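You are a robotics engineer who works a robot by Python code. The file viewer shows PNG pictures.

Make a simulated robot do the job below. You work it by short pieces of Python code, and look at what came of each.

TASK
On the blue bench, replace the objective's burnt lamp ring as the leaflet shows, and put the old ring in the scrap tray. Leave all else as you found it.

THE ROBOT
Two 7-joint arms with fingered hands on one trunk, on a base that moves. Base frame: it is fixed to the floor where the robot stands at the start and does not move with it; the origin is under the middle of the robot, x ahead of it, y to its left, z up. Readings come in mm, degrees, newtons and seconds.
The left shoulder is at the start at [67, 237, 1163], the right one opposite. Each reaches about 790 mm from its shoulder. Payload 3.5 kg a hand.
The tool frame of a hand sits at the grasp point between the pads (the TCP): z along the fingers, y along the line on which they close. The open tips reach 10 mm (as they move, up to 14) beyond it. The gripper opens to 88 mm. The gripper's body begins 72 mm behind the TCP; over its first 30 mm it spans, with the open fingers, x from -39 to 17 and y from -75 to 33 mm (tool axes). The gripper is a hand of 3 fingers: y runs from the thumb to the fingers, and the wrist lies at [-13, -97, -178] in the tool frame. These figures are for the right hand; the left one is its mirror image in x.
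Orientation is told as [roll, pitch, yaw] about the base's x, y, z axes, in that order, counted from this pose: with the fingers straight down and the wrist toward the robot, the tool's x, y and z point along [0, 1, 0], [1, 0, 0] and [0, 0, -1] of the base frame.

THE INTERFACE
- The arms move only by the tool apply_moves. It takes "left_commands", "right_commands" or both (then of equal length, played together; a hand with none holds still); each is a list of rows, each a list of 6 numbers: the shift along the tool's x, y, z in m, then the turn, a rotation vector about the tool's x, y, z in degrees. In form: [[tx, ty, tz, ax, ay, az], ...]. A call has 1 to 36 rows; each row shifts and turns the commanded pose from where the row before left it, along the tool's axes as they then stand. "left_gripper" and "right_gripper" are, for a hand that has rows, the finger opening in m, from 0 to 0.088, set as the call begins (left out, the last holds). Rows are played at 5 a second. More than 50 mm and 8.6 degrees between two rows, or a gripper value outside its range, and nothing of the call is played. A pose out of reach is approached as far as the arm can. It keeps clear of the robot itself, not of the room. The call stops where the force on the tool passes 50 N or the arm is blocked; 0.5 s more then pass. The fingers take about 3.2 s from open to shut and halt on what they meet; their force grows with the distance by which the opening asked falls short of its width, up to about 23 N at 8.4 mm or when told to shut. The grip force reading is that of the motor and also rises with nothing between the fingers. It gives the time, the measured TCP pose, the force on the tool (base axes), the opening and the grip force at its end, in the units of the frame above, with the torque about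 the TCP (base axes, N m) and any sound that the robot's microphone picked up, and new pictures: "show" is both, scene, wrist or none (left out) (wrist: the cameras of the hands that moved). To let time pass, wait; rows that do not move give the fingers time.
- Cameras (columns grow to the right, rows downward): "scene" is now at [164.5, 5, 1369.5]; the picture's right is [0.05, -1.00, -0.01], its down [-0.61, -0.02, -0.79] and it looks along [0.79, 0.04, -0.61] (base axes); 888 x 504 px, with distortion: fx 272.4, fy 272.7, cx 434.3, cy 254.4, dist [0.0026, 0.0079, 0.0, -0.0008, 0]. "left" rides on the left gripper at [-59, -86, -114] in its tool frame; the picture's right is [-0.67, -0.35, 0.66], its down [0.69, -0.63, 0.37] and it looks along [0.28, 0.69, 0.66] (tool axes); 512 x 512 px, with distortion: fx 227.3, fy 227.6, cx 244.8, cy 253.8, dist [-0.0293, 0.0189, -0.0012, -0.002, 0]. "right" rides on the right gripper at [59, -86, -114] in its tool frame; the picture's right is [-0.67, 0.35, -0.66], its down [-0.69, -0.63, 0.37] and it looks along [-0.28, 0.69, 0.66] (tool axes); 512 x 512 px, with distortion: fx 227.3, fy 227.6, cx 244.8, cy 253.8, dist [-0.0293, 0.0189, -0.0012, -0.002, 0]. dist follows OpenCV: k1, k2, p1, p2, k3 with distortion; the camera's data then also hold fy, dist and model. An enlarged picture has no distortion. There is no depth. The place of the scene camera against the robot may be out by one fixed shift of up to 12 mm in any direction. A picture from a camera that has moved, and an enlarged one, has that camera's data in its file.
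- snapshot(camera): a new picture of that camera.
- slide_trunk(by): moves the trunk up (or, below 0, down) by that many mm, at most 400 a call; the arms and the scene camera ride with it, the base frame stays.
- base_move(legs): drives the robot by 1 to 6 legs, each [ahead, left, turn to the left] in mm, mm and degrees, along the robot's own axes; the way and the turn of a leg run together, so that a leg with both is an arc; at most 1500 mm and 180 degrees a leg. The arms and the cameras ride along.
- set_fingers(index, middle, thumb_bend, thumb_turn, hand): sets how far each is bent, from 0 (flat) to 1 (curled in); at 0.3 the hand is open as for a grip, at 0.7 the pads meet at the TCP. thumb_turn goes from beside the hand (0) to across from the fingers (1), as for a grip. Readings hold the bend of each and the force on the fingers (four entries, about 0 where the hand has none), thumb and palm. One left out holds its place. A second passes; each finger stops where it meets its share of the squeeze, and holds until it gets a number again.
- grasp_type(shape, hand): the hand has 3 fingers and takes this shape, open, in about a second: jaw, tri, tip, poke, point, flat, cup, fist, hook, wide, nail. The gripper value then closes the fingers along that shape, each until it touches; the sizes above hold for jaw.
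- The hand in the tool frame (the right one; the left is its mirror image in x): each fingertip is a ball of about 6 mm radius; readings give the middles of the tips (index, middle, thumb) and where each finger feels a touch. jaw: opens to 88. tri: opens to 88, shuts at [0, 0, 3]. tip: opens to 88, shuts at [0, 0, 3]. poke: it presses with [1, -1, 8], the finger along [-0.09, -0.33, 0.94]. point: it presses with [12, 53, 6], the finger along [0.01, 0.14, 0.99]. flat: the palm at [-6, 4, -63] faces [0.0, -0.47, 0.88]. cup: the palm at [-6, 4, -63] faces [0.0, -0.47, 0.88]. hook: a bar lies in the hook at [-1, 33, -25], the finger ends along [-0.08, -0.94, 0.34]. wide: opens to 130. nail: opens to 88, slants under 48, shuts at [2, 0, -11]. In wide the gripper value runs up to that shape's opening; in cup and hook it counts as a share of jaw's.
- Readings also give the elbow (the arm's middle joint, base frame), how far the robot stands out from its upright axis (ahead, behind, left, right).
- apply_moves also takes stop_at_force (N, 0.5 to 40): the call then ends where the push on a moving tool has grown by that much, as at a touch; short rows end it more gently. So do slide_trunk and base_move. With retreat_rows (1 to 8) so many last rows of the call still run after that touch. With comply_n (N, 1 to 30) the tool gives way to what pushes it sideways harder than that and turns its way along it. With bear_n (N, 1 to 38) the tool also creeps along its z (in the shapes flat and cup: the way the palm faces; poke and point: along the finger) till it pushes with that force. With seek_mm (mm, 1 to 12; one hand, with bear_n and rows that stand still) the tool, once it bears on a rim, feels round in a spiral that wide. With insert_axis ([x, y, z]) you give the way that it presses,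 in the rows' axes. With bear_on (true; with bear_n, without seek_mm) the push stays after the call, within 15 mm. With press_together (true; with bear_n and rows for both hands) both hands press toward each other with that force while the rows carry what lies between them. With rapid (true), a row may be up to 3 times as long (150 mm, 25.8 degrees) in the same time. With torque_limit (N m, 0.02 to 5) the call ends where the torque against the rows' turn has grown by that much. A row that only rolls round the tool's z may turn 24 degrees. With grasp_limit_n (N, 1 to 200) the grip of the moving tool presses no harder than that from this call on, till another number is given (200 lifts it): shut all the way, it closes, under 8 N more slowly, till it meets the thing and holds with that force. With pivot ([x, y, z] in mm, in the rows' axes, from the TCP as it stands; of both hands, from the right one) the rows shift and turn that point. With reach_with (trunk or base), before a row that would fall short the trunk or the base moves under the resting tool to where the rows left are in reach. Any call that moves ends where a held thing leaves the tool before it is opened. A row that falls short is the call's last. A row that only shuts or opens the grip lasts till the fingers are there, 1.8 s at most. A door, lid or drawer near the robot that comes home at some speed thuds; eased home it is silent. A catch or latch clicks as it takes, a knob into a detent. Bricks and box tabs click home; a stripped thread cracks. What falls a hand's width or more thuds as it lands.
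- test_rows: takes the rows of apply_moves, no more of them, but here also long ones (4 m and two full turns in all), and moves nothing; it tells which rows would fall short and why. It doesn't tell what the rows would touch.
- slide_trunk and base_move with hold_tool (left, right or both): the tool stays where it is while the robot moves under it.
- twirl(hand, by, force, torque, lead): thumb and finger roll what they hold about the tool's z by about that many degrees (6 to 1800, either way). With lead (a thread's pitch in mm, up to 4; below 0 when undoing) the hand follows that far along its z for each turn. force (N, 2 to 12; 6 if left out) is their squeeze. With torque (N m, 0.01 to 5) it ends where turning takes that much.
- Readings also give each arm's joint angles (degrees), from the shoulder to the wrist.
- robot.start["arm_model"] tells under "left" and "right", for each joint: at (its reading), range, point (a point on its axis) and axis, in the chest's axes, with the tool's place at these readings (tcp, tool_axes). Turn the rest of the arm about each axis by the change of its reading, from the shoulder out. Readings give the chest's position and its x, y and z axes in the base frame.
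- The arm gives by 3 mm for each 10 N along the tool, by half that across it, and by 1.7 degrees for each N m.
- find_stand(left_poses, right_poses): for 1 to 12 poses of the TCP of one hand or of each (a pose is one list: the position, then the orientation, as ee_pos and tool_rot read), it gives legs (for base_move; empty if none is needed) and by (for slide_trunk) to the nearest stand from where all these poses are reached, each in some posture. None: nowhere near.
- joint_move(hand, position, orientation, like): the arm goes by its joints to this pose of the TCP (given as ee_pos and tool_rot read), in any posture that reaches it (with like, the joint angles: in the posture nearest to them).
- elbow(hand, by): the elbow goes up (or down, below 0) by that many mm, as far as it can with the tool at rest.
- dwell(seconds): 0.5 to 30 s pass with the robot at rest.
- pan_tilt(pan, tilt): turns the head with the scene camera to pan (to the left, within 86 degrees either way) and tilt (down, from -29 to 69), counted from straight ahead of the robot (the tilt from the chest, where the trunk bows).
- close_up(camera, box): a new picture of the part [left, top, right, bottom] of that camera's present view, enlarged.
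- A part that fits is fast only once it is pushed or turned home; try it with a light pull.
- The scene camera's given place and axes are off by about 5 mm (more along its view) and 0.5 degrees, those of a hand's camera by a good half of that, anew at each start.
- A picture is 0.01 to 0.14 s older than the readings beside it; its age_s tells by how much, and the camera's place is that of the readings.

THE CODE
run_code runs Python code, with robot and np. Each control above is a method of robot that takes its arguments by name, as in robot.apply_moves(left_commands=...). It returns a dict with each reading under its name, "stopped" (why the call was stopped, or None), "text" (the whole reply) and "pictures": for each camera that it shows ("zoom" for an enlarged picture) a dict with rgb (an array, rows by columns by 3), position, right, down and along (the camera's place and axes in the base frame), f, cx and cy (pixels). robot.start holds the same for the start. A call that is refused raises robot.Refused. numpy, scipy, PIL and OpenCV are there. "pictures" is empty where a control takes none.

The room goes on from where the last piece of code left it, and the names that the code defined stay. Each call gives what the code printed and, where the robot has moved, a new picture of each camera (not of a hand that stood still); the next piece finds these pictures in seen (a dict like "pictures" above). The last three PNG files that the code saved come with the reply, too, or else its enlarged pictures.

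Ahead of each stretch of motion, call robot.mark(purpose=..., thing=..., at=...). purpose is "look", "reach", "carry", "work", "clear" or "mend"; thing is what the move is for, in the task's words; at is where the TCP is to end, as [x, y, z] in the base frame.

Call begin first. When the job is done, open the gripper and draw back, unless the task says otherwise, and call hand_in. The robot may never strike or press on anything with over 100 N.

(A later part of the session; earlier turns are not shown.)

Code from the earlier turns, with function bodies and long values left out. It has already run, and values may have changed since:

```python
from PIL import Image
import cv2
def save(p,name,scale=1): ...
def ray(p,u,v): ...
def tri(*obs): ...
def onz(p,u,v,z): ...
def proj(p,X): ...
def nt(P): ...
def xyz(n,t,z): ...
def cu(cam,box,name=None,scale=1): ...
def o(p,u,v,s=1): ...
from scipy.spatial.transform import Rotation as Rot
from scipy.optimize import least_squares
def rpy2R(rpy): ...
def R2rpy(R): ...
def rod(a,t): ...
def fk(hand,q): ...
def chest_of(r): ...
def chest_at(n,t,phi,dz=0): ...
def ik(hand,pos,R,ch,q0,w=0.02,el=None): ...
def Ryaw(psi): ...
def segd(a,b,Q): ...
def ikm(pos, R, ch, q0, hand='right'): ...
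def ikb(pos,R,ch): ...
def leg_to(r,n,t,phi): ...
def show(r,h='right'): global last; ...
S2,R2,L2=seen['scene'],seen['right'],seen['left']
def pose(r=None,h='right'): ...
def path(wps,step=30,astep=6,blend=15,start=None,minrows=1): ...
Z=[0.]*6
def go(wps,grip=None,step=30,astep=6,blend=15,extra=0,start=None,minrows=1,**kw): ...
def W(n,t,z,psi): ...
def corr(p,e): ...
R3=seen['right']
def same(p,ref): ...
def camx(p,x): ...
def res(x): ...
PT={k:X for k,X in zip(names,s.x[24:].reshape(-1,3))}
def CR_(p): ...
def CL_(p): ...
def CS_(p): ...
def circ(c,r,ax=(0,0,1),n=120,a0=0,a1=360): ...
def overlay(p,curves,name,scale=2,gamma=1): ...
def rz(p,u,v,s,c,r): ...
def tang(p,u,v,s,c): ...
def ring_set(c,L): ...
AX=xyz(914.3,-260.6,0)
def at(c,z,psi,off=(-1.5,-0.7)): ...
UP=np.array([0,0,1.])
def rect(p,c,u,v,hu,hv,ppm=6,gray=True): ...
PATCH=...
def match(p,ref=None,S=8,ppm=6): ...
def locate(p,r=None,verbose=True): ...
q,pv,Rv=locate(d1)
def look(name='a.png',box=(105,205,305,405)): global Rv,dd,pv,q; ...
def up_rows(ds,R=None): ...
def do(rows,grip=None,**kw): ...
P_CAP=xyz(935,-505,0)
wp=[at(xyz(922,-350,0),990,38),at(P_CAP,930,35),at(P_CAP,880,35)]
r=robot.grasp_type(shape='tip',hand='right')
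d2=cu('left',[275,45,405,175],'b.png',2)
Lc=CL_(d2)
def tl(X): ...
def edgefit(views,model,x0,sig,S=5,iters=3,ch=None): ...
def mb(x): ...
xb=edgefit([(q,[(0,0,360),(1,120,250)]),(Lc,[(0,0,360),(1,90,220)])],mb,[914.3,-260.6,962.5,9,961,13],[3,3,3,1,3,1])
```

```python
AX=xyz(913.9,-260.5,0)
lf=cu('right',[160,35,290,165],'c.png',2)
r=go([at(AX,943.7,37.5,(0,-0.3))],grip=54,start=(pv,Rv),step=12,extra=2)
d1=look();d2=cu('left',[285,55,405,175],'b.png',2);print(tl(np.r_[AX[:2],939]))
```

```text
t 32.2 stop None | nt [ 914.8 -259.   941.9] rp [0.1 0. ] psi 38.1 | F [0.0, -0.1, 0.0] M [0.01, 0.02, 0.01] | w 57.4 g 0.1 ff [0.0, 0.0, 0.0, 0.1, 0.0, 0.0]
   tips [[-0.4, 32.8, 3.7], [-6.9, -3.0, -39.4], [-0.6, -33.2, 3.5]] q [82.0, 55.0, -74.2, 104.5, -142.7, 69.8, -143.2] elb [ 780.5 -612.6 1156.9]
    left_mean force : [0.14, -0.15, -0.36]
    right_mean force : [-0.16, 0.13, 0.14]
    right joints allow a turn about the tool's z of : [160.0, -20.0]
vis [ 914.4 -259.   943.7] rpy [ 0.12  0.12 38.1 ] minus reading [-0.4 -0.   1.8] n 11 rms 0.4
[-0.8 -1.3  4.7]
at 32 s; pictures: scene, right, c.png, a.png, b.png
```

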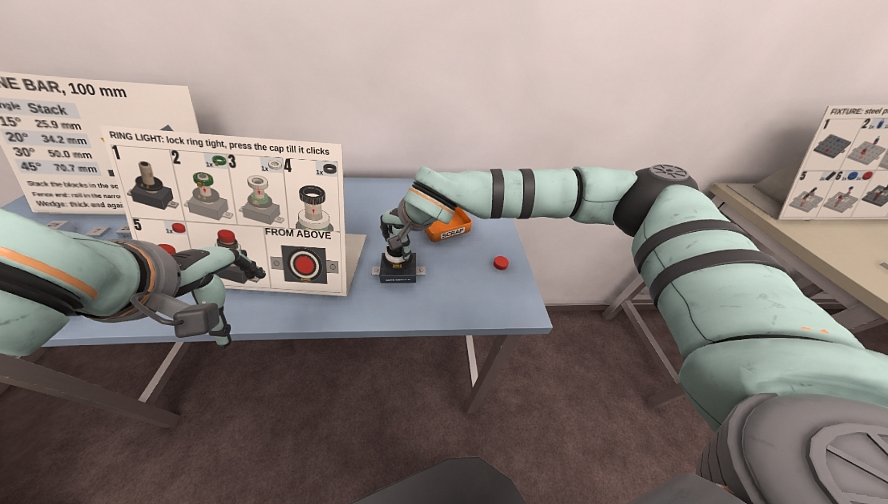

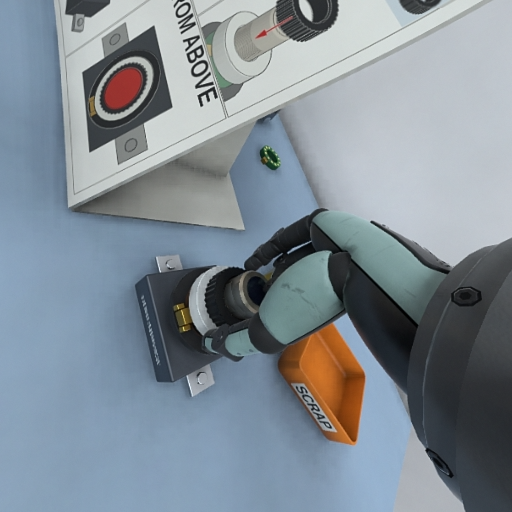

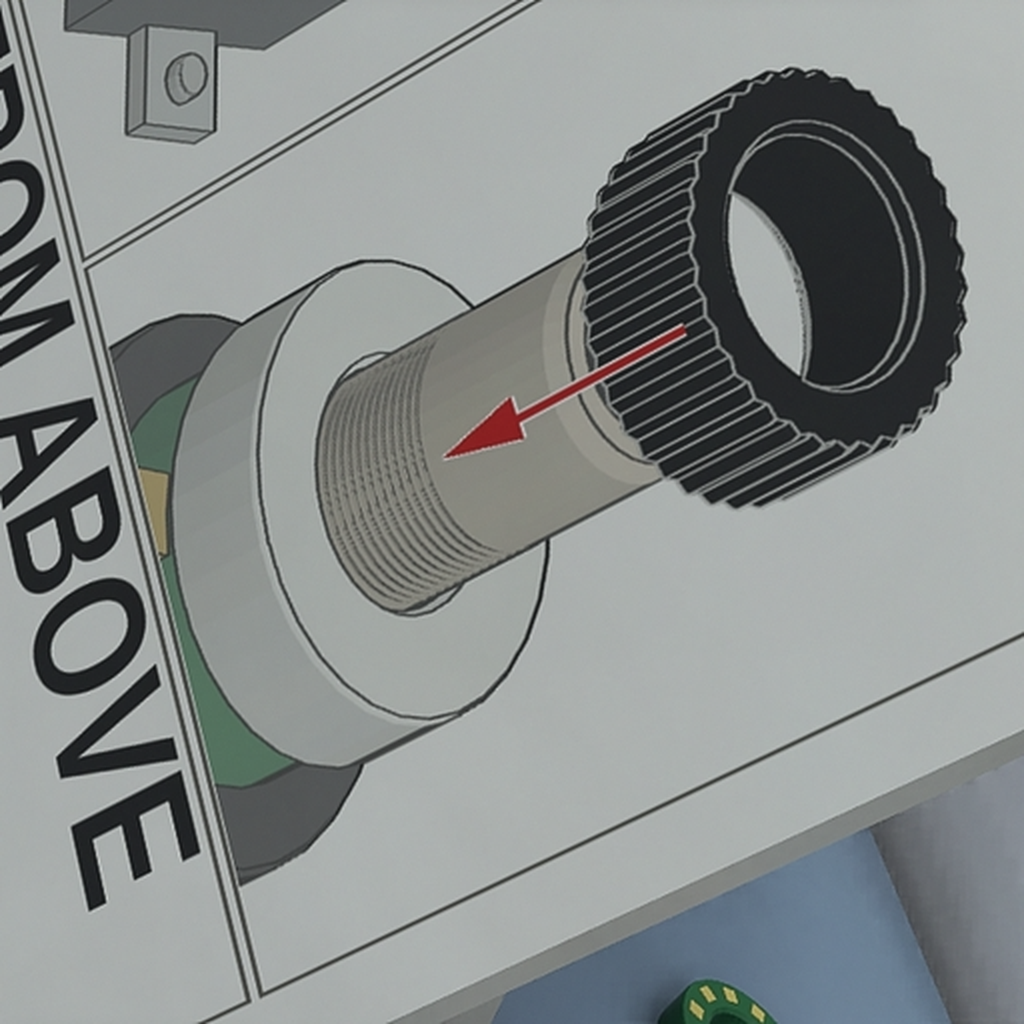

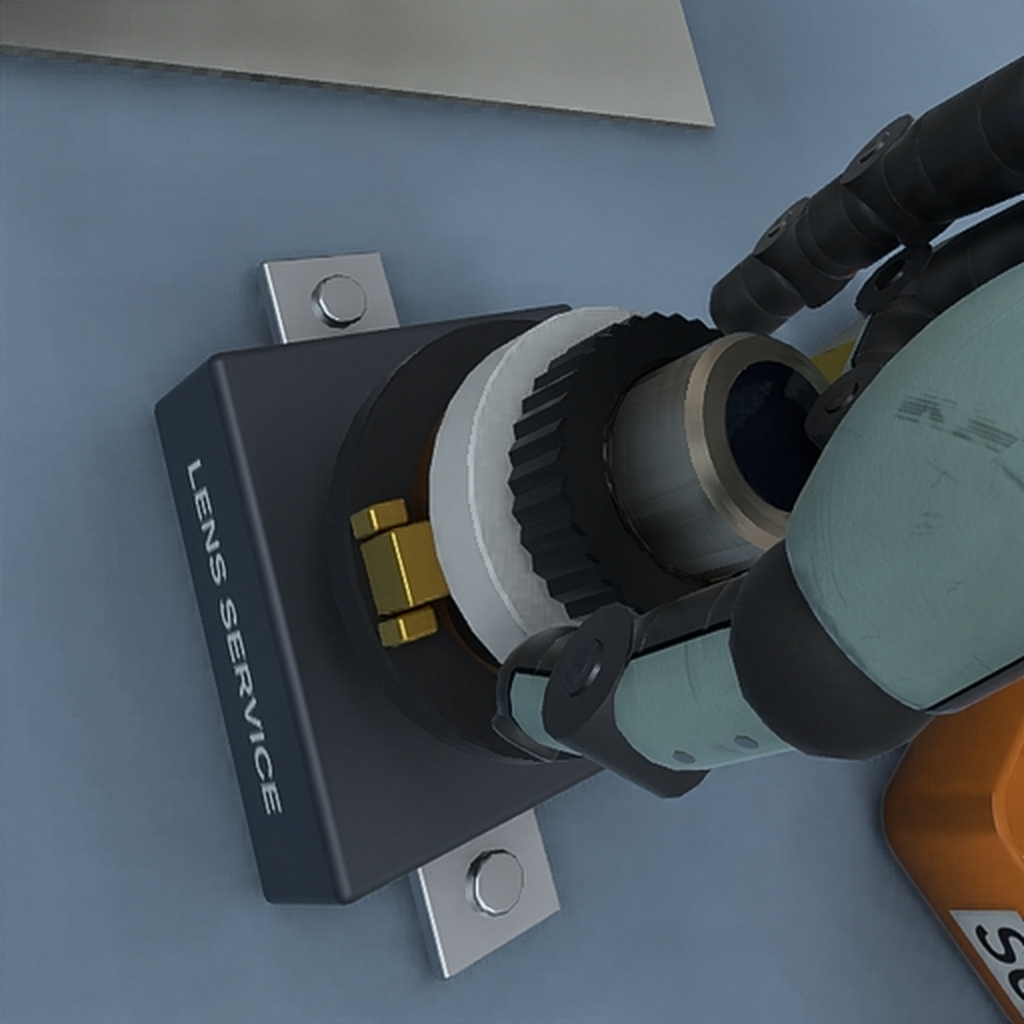

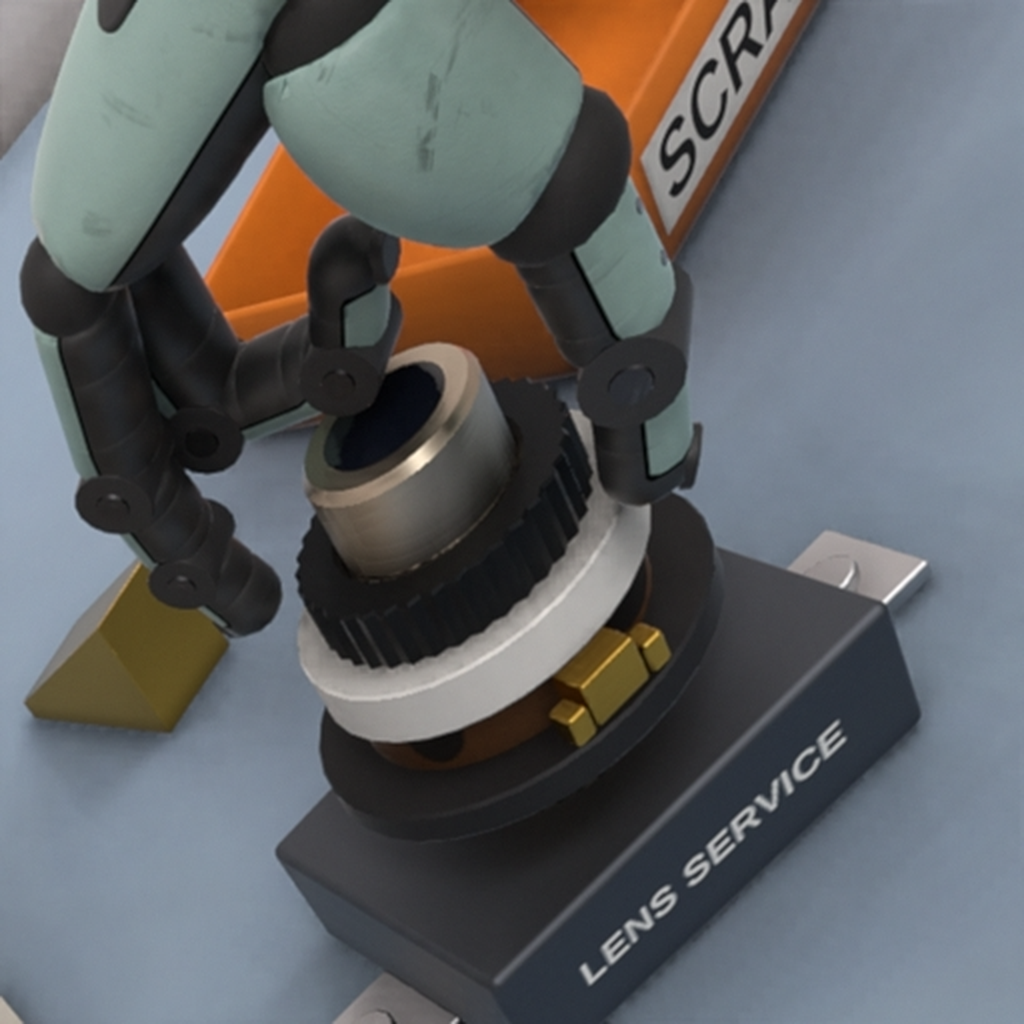

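```python
lock0R=q;lock0L=d2;LOCK_HOME=(pv.copy(),Rv.copy())
robot.mark(purpose='work',thing='lock ring',at=list(pv+[0,0,2]))
r=robot.twirl(hand='right',by=-360,force=10,lead=-1.5);show(r)
print([l for l in r['text'].split('\n') if not l.startswith(('left_','right_'))])
d1=look();d2=cu('left',[285,55,405,175],'b.png',2);print(tl(np.r_[AX[:2],939]))
```

```text
t 75.0 stop None | nt [ 915.3 -260.4  941.9] rp [-0.3 -0.3] psi 38.0 | F [-0.2, 0.0, 0.7] M [0.02, -0.01, 0.01] | w 49.9 g 0.0 ff [0.0, 0.0, 0.0, 0.0, 0.1, 0.0]
   tips [[-0.4, 30.0, 4.3], [-7.5, -3.4, -40.3], [-0.6, -31.0, 2.6]] q [97.0, 56.5, -94.3, 105.1, -135.5, 56.4, -130.0] elb [ 785.2 -593.3 1216.6]
    left_mean force : [0.03, -0.1, 0.09]
    right_mean force : [-0.31, 0.26, -0.42]
    fingers rolled : -360.0
    strokes : 5
['clock: 75.0', 'trunk travel left (down, up): [-235.0, 220.0]', 'robot x, y, heading: [434.0, -212.1, 33.2]', 'stands out: [596.0, 251.0, 513.0, 458.0]', 'chest position: [442.4, -208.5, 1158.4]', 'chest axes: [[0.8297, 0.5424, -0.1317], [-0.5472, 0.837, -0.0002], [0.1102, 0.0722, 0.9913]]', 'head pan, tilt: [-20.0, 40.1]', 'fingers rolled: -360.0', 'strokes: 5']
vis [ 915.  -262.4  942. ] rpy [-0.24 -0.23 38.03] minus reading [-0.2 -2.   0.1] n 10 rms 0.38
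[2.2 0.3 3. ]
at 75 s; pictures: scene, right, a.png, b.png
```

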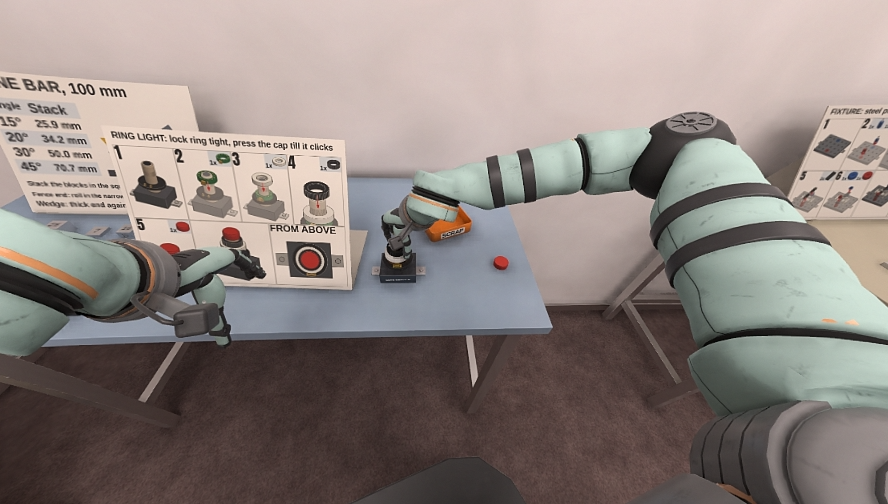

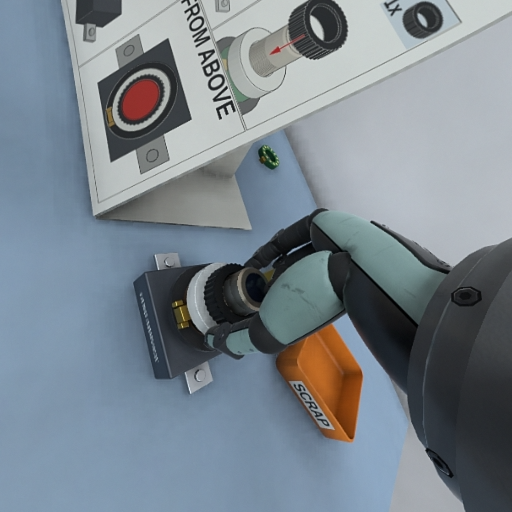

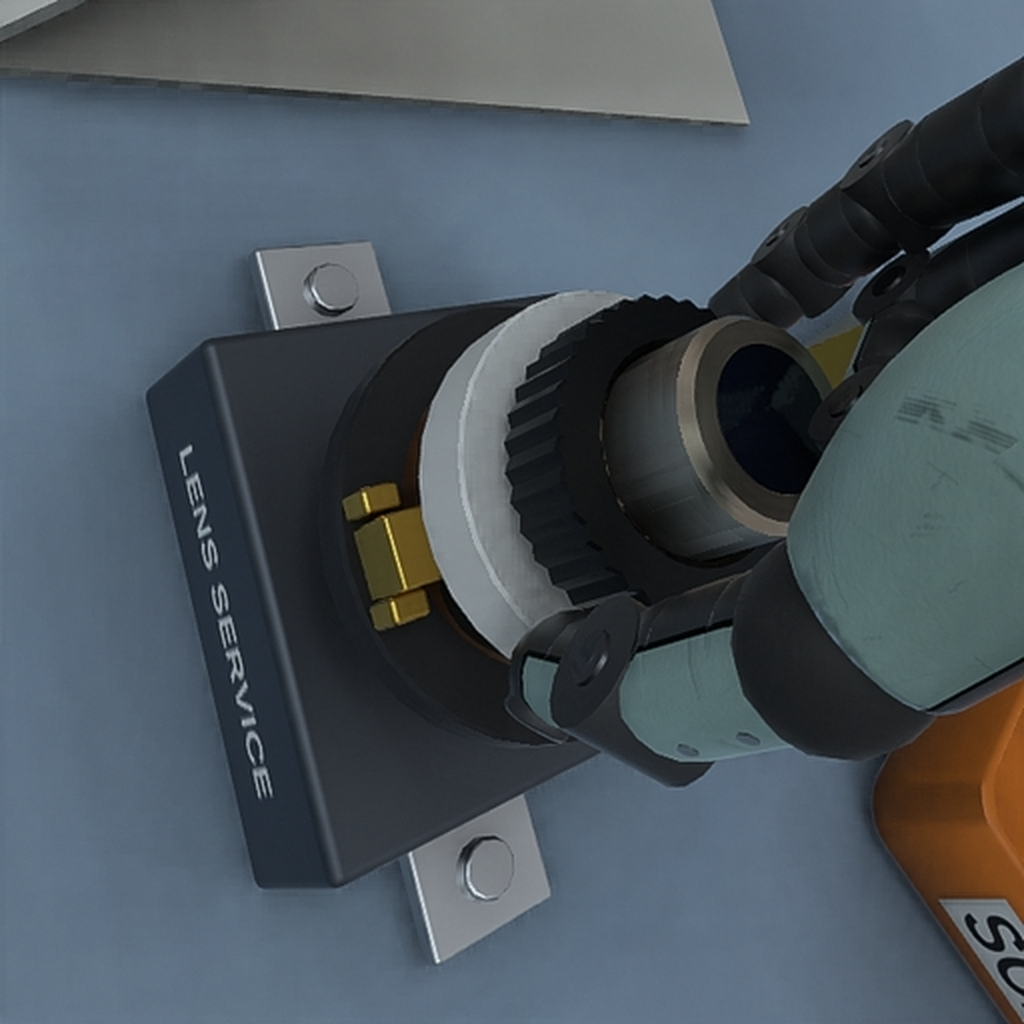

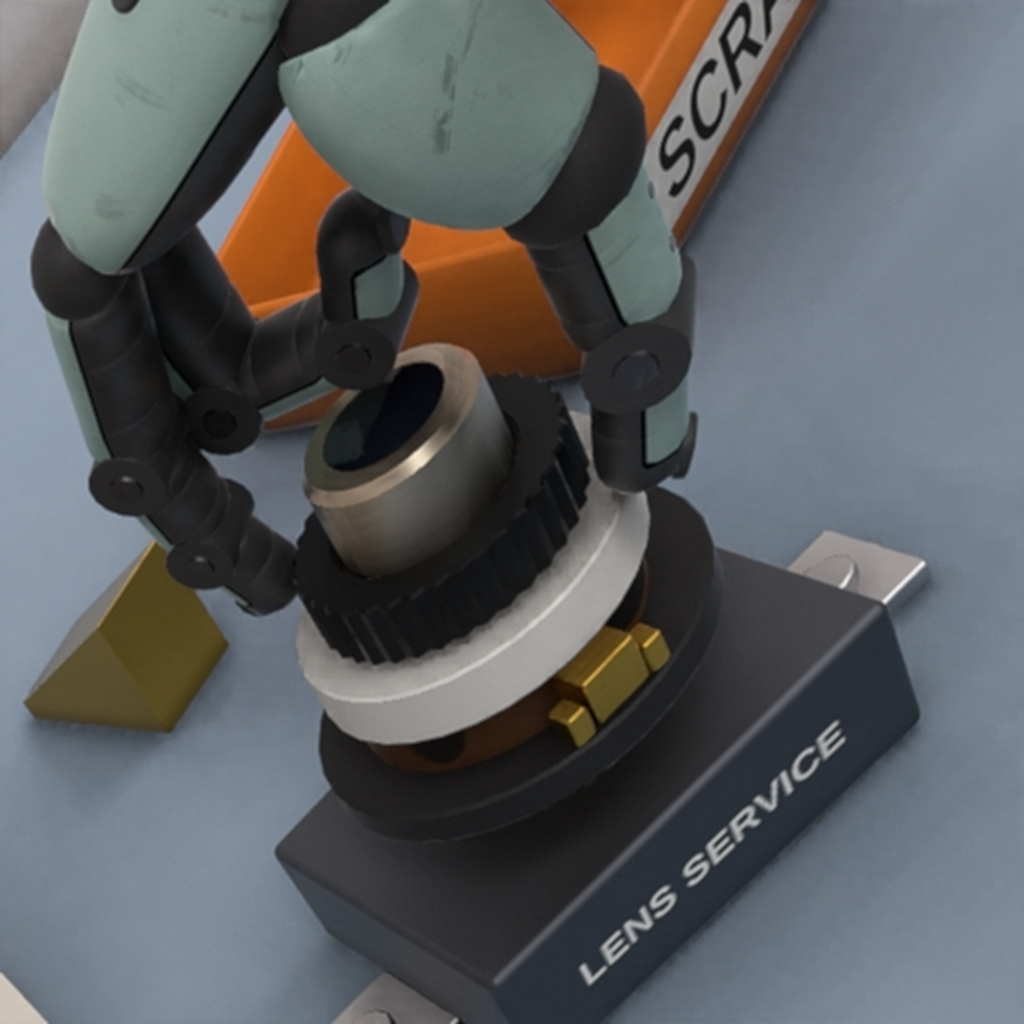

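```python
S4,R4=seen['scene'],seen['right'];L4=robot.snapshot(camera='left')['pictures']['left']
e1=cu('scene',[270,110,440,310],'a.png',1.5);e2=cu('left',[150,20,370,240],'b.png',2)
print('before: top',nt(tri((CR_(R2),217,69),(CL_(L2),172,49),(CS_(S2),342,145),(CR_(R3),417,76))[0]),'bot',nt(onz(CR_(R3),62,230,863)),'foot',nt(PT['foot']))
print('now: bot',nt(onz(corr(CR_(R4),locate.e),93,216,863)),'foot',nt(onz(*o(q,749,124,2),862.7)))
im=np.asarray(S4['rgb']).astype(int);im0=np.asarray(S2['rgb']).astype(int)
Image.fromarray(np.dstack([im0[...,0],im[...,1],im[...,2]]).astype(np.uint8)[100:340,60:420]).resize((1080,720),Image.LANCZOS).save('c.png')
```

```text
before: top [ 991.6 -167.2 1125. ] bot [ 842.8 -153.1  863. ] foot [1035.8 -170.5  862.7]
now: bot [ 859.7 -161.8  863. ] foot [1051.8 -171.9  862.7]
at 75 s; pictures: a.png, b.png, c.png
```

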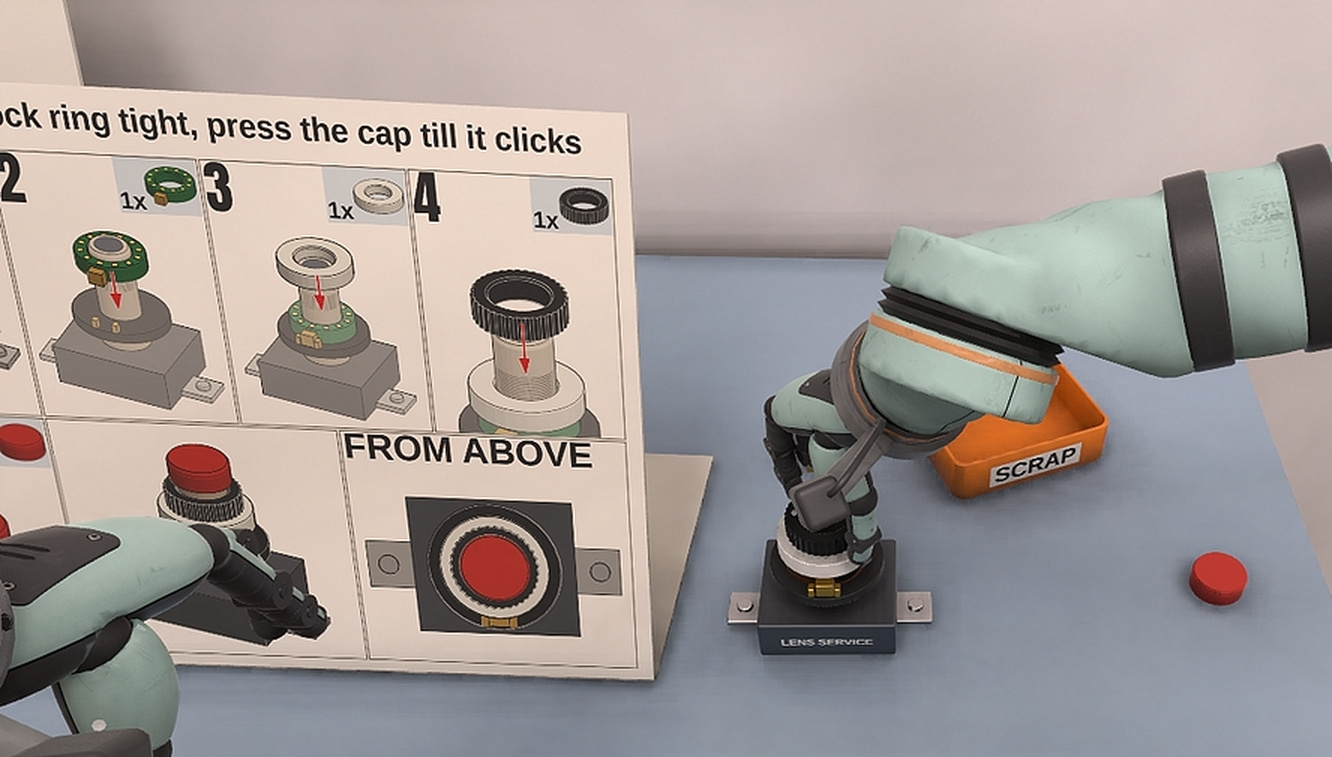

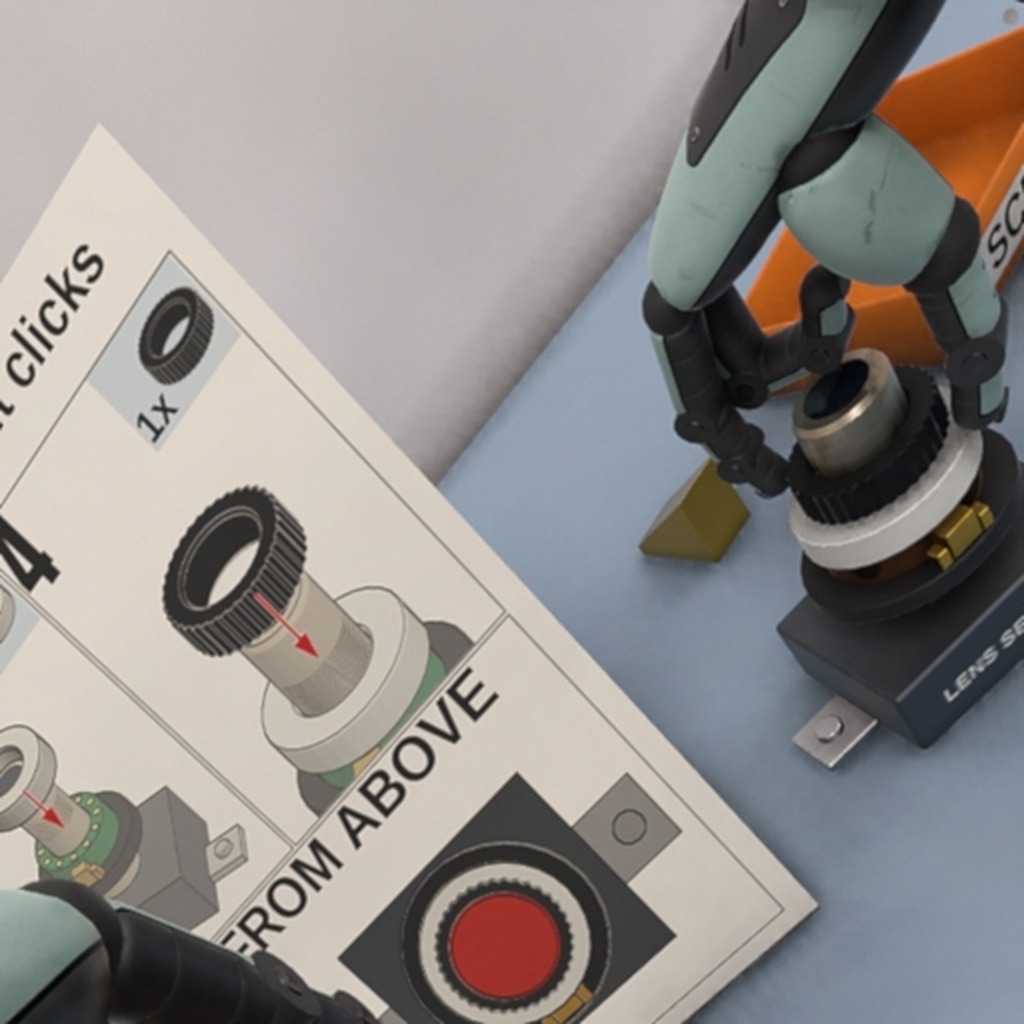

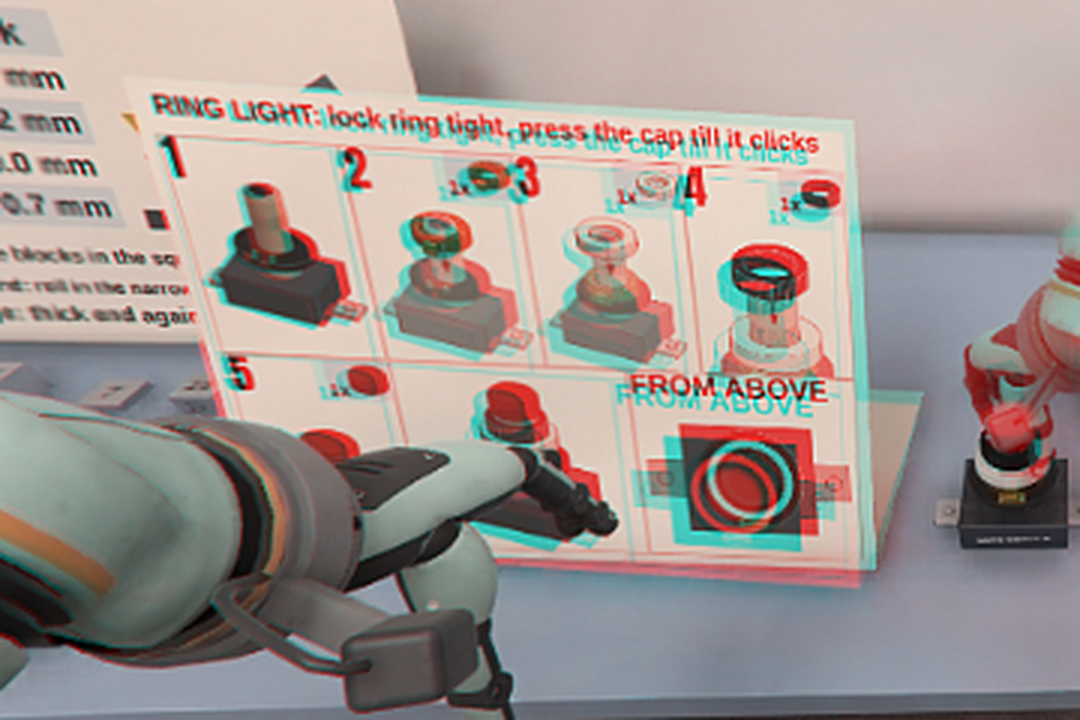

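```python
PATCH=PATCH[:-1]
from scipy.ndimage import map_coordinates
def lock_h(pL):
    """height of the lock ring's lower edge, relative to the diffuser's lower edge, from the left camera"""
    p=CL_(pL);im=np.asarray(p['rgb']).astype(float).mean(2);out=[]
    for rad,z0,z1 in ((21.7,931.5,941),(27,926,920)):
        zs=np.linspace(z0,z1,96);pr=[]
        for z in zs:
            uv=proj(p,circ(np.r_[AX[:2],z],rad,n=200,a0=110,a1=190 if rad<25 else 160));pr.append(map_coordinates(im,[uv[:,1],uv[:,0]],order=1))
        pr=np.array(pr);out.append(z0+(z1-z0)*np.clip((pr-70)/50,0,1).mean())
    return round(out[0]-out[1]+923,2)
print(lock_h(lock0L),lock_h(d2))
def swing(dpsi,dz,n,shift=(0,0,0)):
    """rows that roll about the vertical; positive = counter-clockwise from above"""
    w=np.ones(n);w[0]=w[-1]=.5;w/=w.sum();rows=[];R=pose()[1]
    for wi in w:
        rows.append([float(a) for a in list(R.T@((np.array(shift)+[0,0,dz])*wi/1000))+[0,0,-dpsi*wi]]);R=R@Rot.from_rotvec([0,0,-dpsi*wi],degrees=True).as_matrix()
    return rows
rows=swing(-73,0,6)+swing(105,0,10)
print(robot.test_rows(right_commands=rows)['text'])
```

```text
933.99 934.36
every row is in reach
right fingertips at the last pose, as now bent (base frame): [[953.0, 29.0, 939.0], [957.0, -4.0, 983.0], [949.0, -32.0, 940.0]]
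at 75 s; pictures: scene
```

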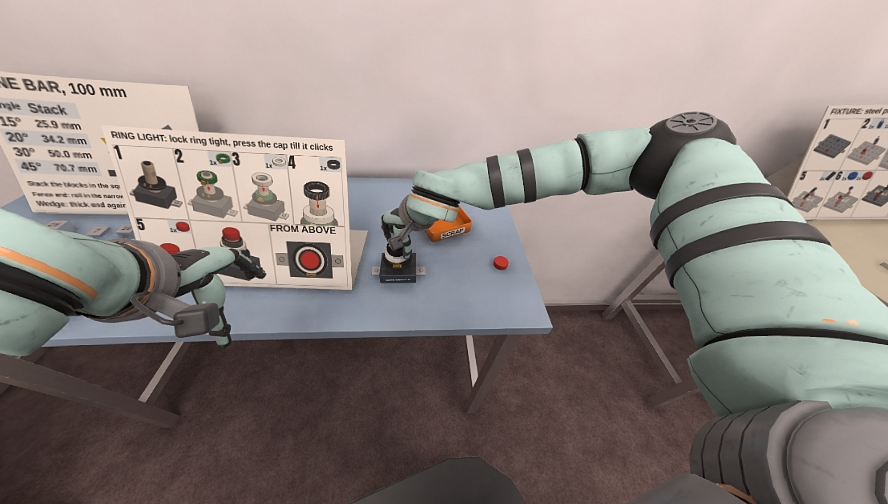

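```python
def crop(p,b,s=4,g=.55):
    im=np.asarray(p['rgb'])[b[1]:b[3],b[0]:b[2]];im=(255*(im/255.)**g).astype(np.uint8);return cv2.resize(im,None,fx=s,fy=s,interpolation=cv2.INTER_CUBIC)
A_=crop(lock0L,(135,160,345,390));B_=crop(d2,(135,160,345,390))
Image.fromarray(np.hstack([A_,B_])).save('a.png')
Image.fromarray(np.dstack([A_.mean(2),B_.mean(2),B_.mean(2)]).astype(np.uint8)).save('b.png')
```

```text
at 75 s; pictures: a.png, b.png
```

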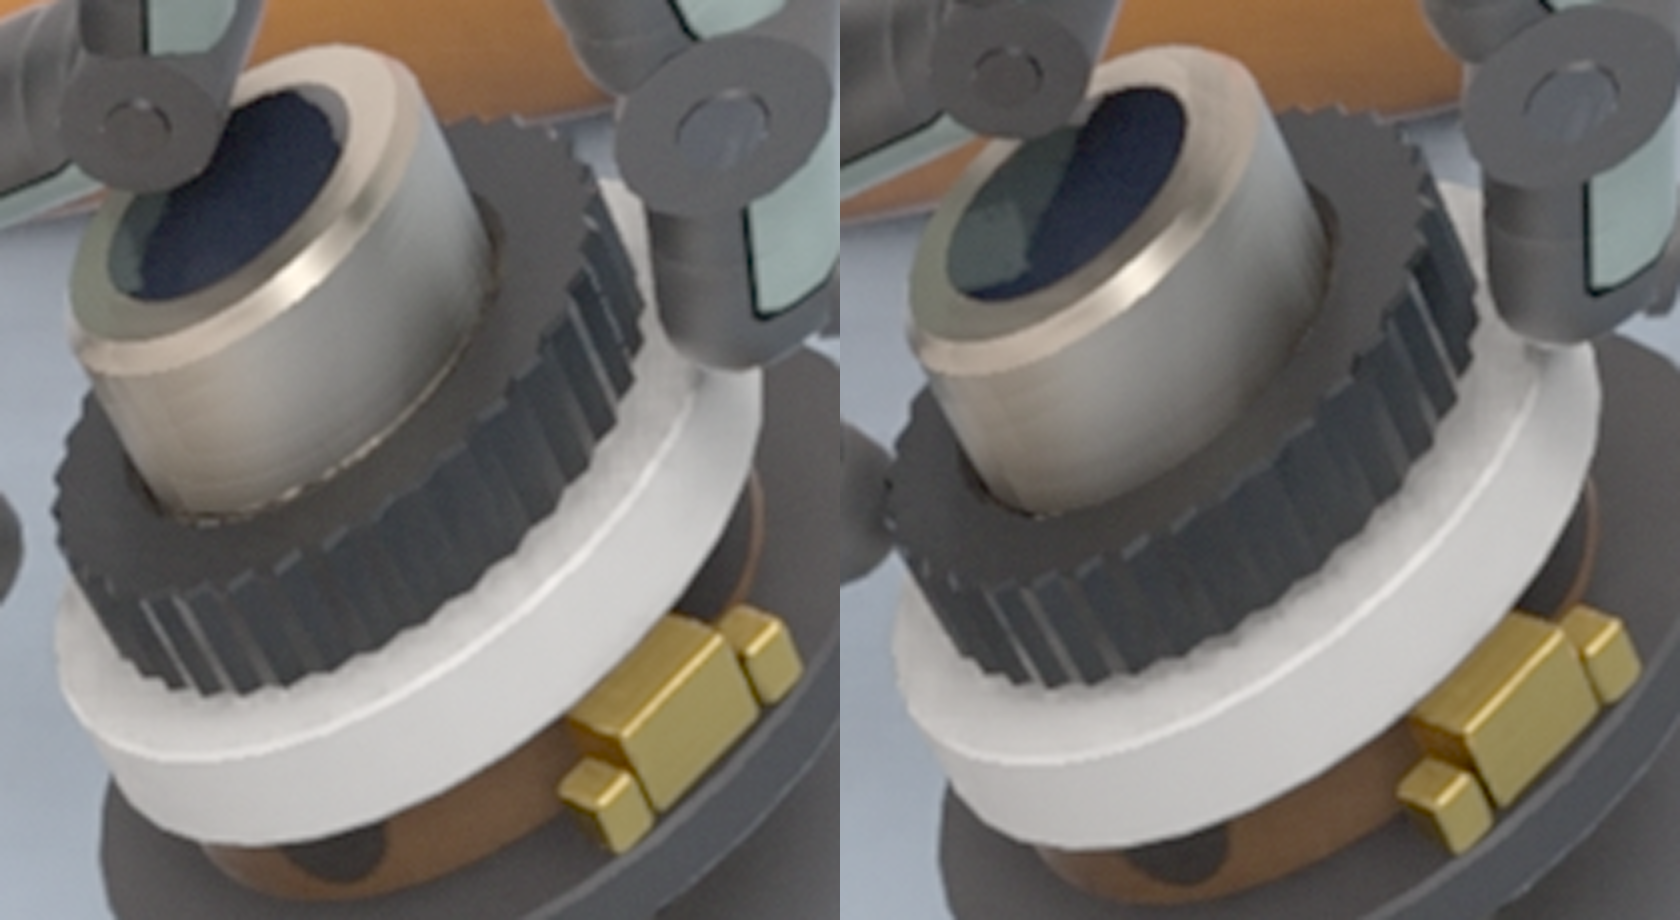

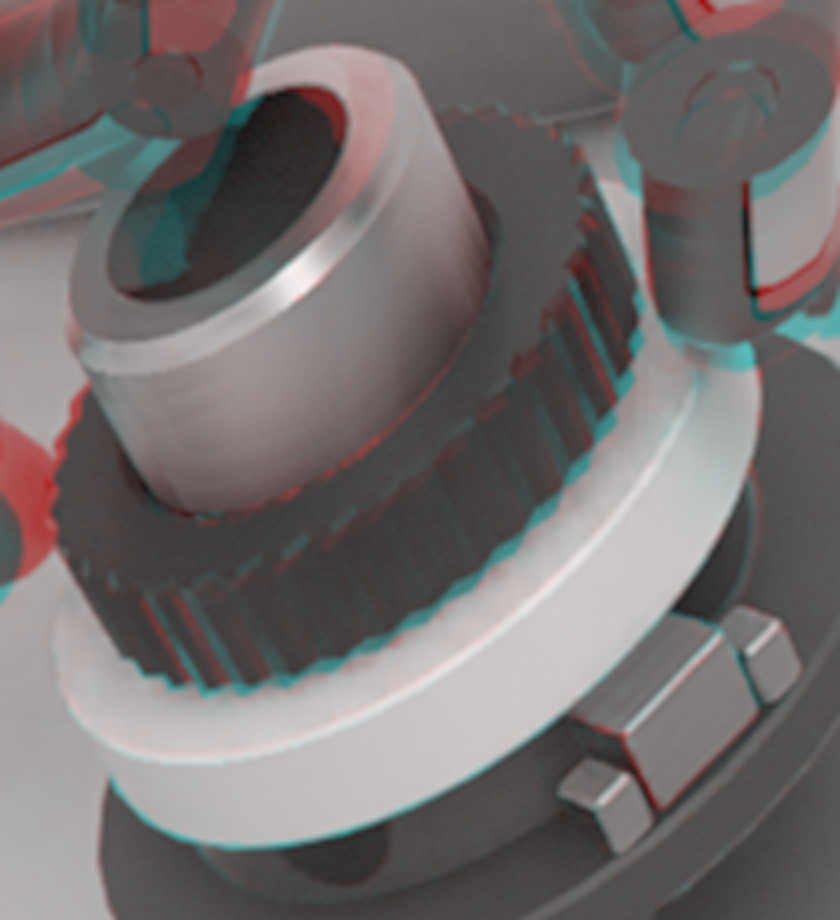

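```python
def lock_h(pL):
    p=CL_(pL);im=np.asarray(p['rgb']).astype(float).mean(2);out=[]
    zs=np.linspace(932,942,101);pr=[]
    for z in zs:
        uv=proj(p,circ(np.r_[AX[:2],z],21.7,n=200,a0=110,a1=190));pr.append(map_coordinates(im,[uv[:,1],uv[:,0]],order=1))
    return round(932+10*np.clip((np.array(pr)-50)/40,0,1).mean(),2)
print(lock_h(lock0L),lock_h(d2))
robot.mark(purpose='work',thing='lock ring',at=list(np.r_[AX[:2],946]))
sh=np.r_[AX[:2],944.7]-pv
r=do(swing(-73,0,6,sh),grip=55)
d1=look('c.png',(90,190,330,430));print(tl(np.r_[AX[:2],940]))
d3=cu('scene',[270,110,470,310],'b.png',1.5)
```

```text
934.91 935.49
t 76.6 stop None | nt [ 914.2 -258.2  945.9] rp [ 0.2 -0.1] psi -34.8 | F [-0.5, 0.0, 0.1] M [-0.02, -0.03, 0.01] | w 56.3 g 0.1 ff [0.0, 0.1, 0.0, 0.0, 0.0, 0.0]
   tips [[-0.1, 33.2, 3.9], [-7.5, -3.4, -40.3], [0.9, -33.8, 2.9]] q [105.5, 35.8, -99.2, 90.0, -142.2, 109.0, -85.4] elb [ 788.3 -481.5 1233.3]
    right joints allow a turn about the tool's z of : [90.0, -100.0]
vis [ 912.9 -257.6  947. ] rpy [  0.19  -0.07 -34.74] minus reading [-1.4  0.6  1.1] n 2 rms 0.47
[-1.8  2.5  7. ]
at 77 s; pictures: scene, right, c.png, b.png
```

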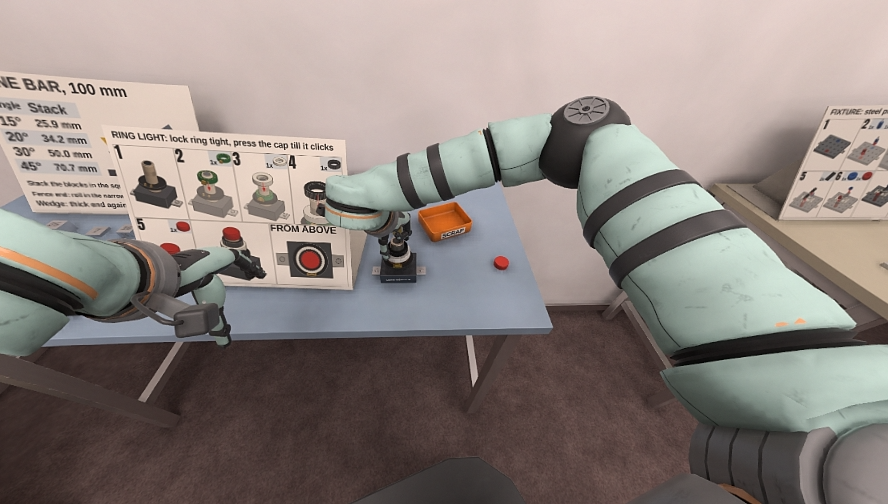

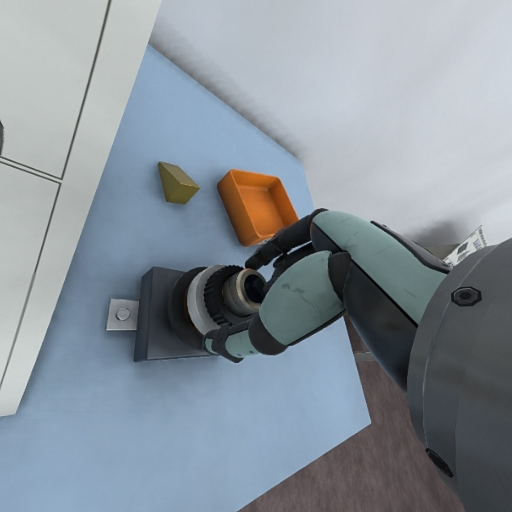

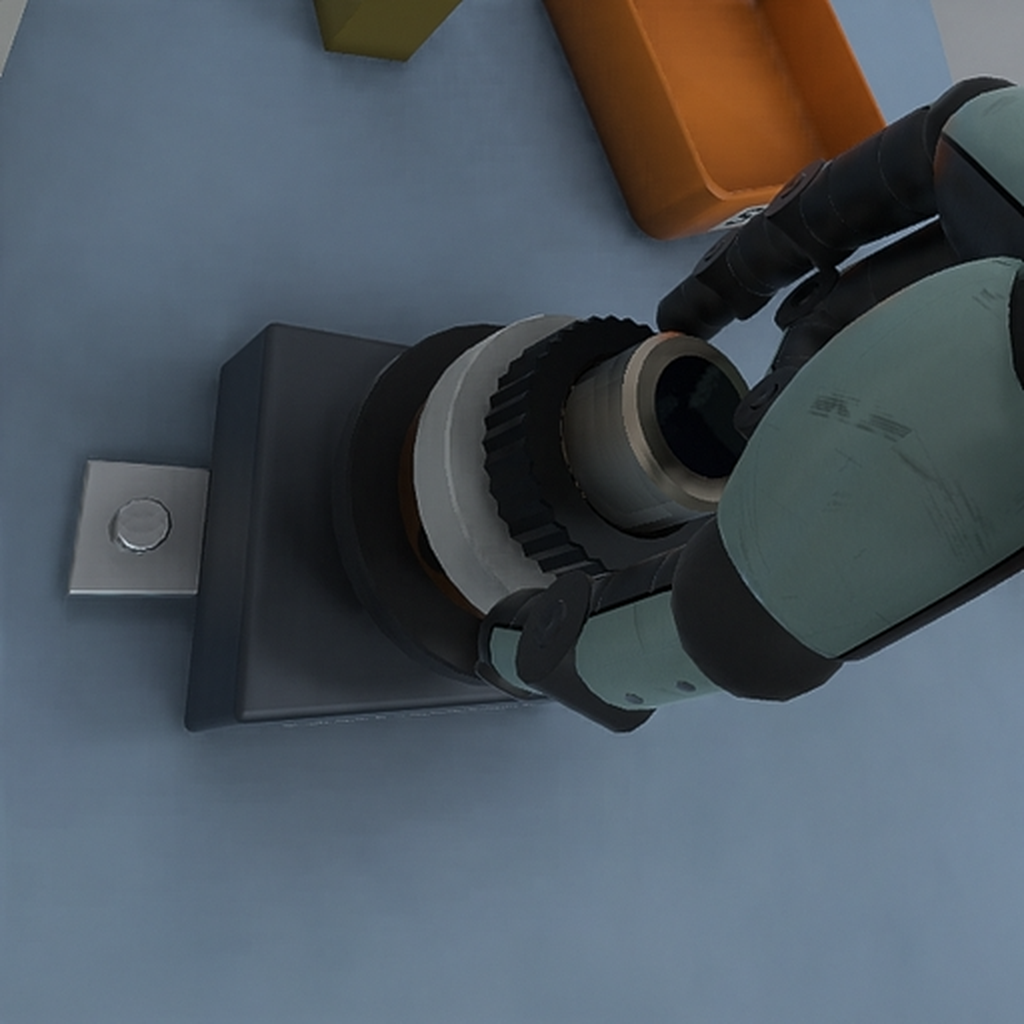

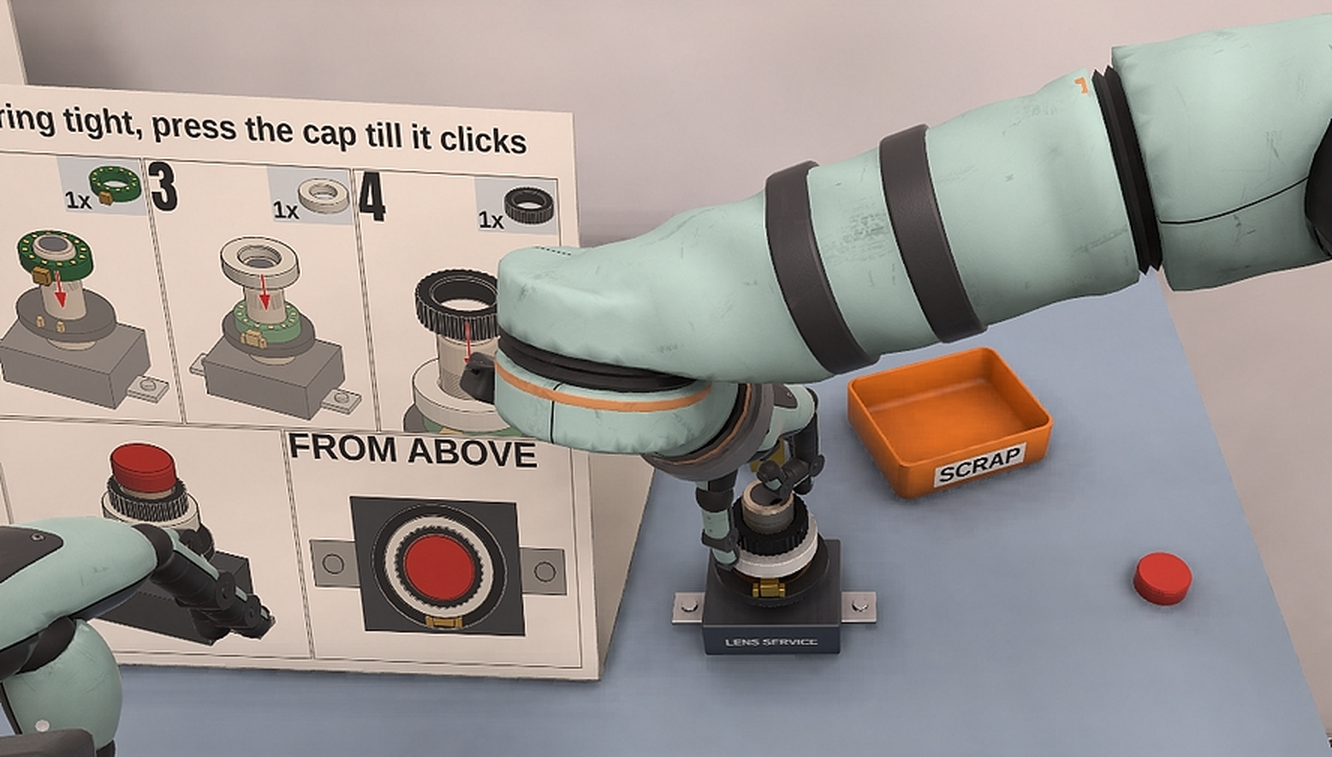

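```python
r=do([Z],grip=0,grasp_limit_n=9)
d1=look('c.png',(90,190,330,430));print(tl(np.r_[AX[:2],940]))
r=do(swing(105,1.2,10),torque_limit=0.6)
d1=look('a.png',(90,190,330,430));print(tl(np.r_[AX[:2],940]))
d2=cu('left',[285,55,405,175],'b.png',2);print(lock_h(d2))
```

```text
t 78.3 stop None | nt [ 914.3 -258.3  945.4] rp [ 0.2 -0.3] psi -34.5 | F [0.3, 0.6, 0.1] M [-0.01, -0.02, 0.05] | w 38.9 g 8.9 ff [8.9, 0.0, 0.1, 0.1, 8.5, 0.0]
   tips [[-0.1, 27.1, 2.8], [-6.8, -3.2, -44.0], [0.7, -24.0, 2.1]] q [105.5, 35.8, -99.3, 90.1, -142.3, 108.9, -85.5] elb [ 787.9 -480.4 1230.3]
    left_mean force : [-0.14, -0.13, 0.19]
    right_mean force : [0.26, 0.02, 0.02]
    right_touch : [[-1.3, 24.0, 2.5], None, [0.1, -19.9, 2.0]]
    right joints allow a turn about the tool's z of : [90.0, -100.0]
vis [ 913.6 -258.9  946.3] rpy [  0.18  -0.29 -34.45] minus reading [-0.8 -0.6  0.9] n 2 rms 0.26
[-1.2  1.2  6.3]
t 81.6 stop None | nt [ 913.1 -260.9  946.3] rp [-0.3  0.1] psi 70.1 | F [-0.9, -1.7, 0.5] M [0.03, 0.0, -0.03] | w 38.0 g 4.2 ff [6.5, 0.0, 0.0, 0.0, 8.5, 0.1]
   tips [[0.0, 24.7, 2.9], [-7.0, -2.0, -49.7], [0.0, -25.3, 3.1]] q [128.6, 40.9, -145.8, 95.8, -145.6, -12.7, -81.8] elb [ 751.2 -503.4 1329.4]
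    right_touch : [[-0.1, 22.0, 2.9], None, [1.5, -20.9, 2.6]]
    right joints allow a turn about the tool's z of : [200.0, -110.0]
vis [ 913.4 -262.6  944.7] rpy [-0.33  0.14 70.19] minus reading [ 0.3 -1.7 -1.6] n 7 rms 5.72
[0.2 2.2 4.7]
935.16
at 82 s; pictures: scene, right, c.png, a.png, b.png
```

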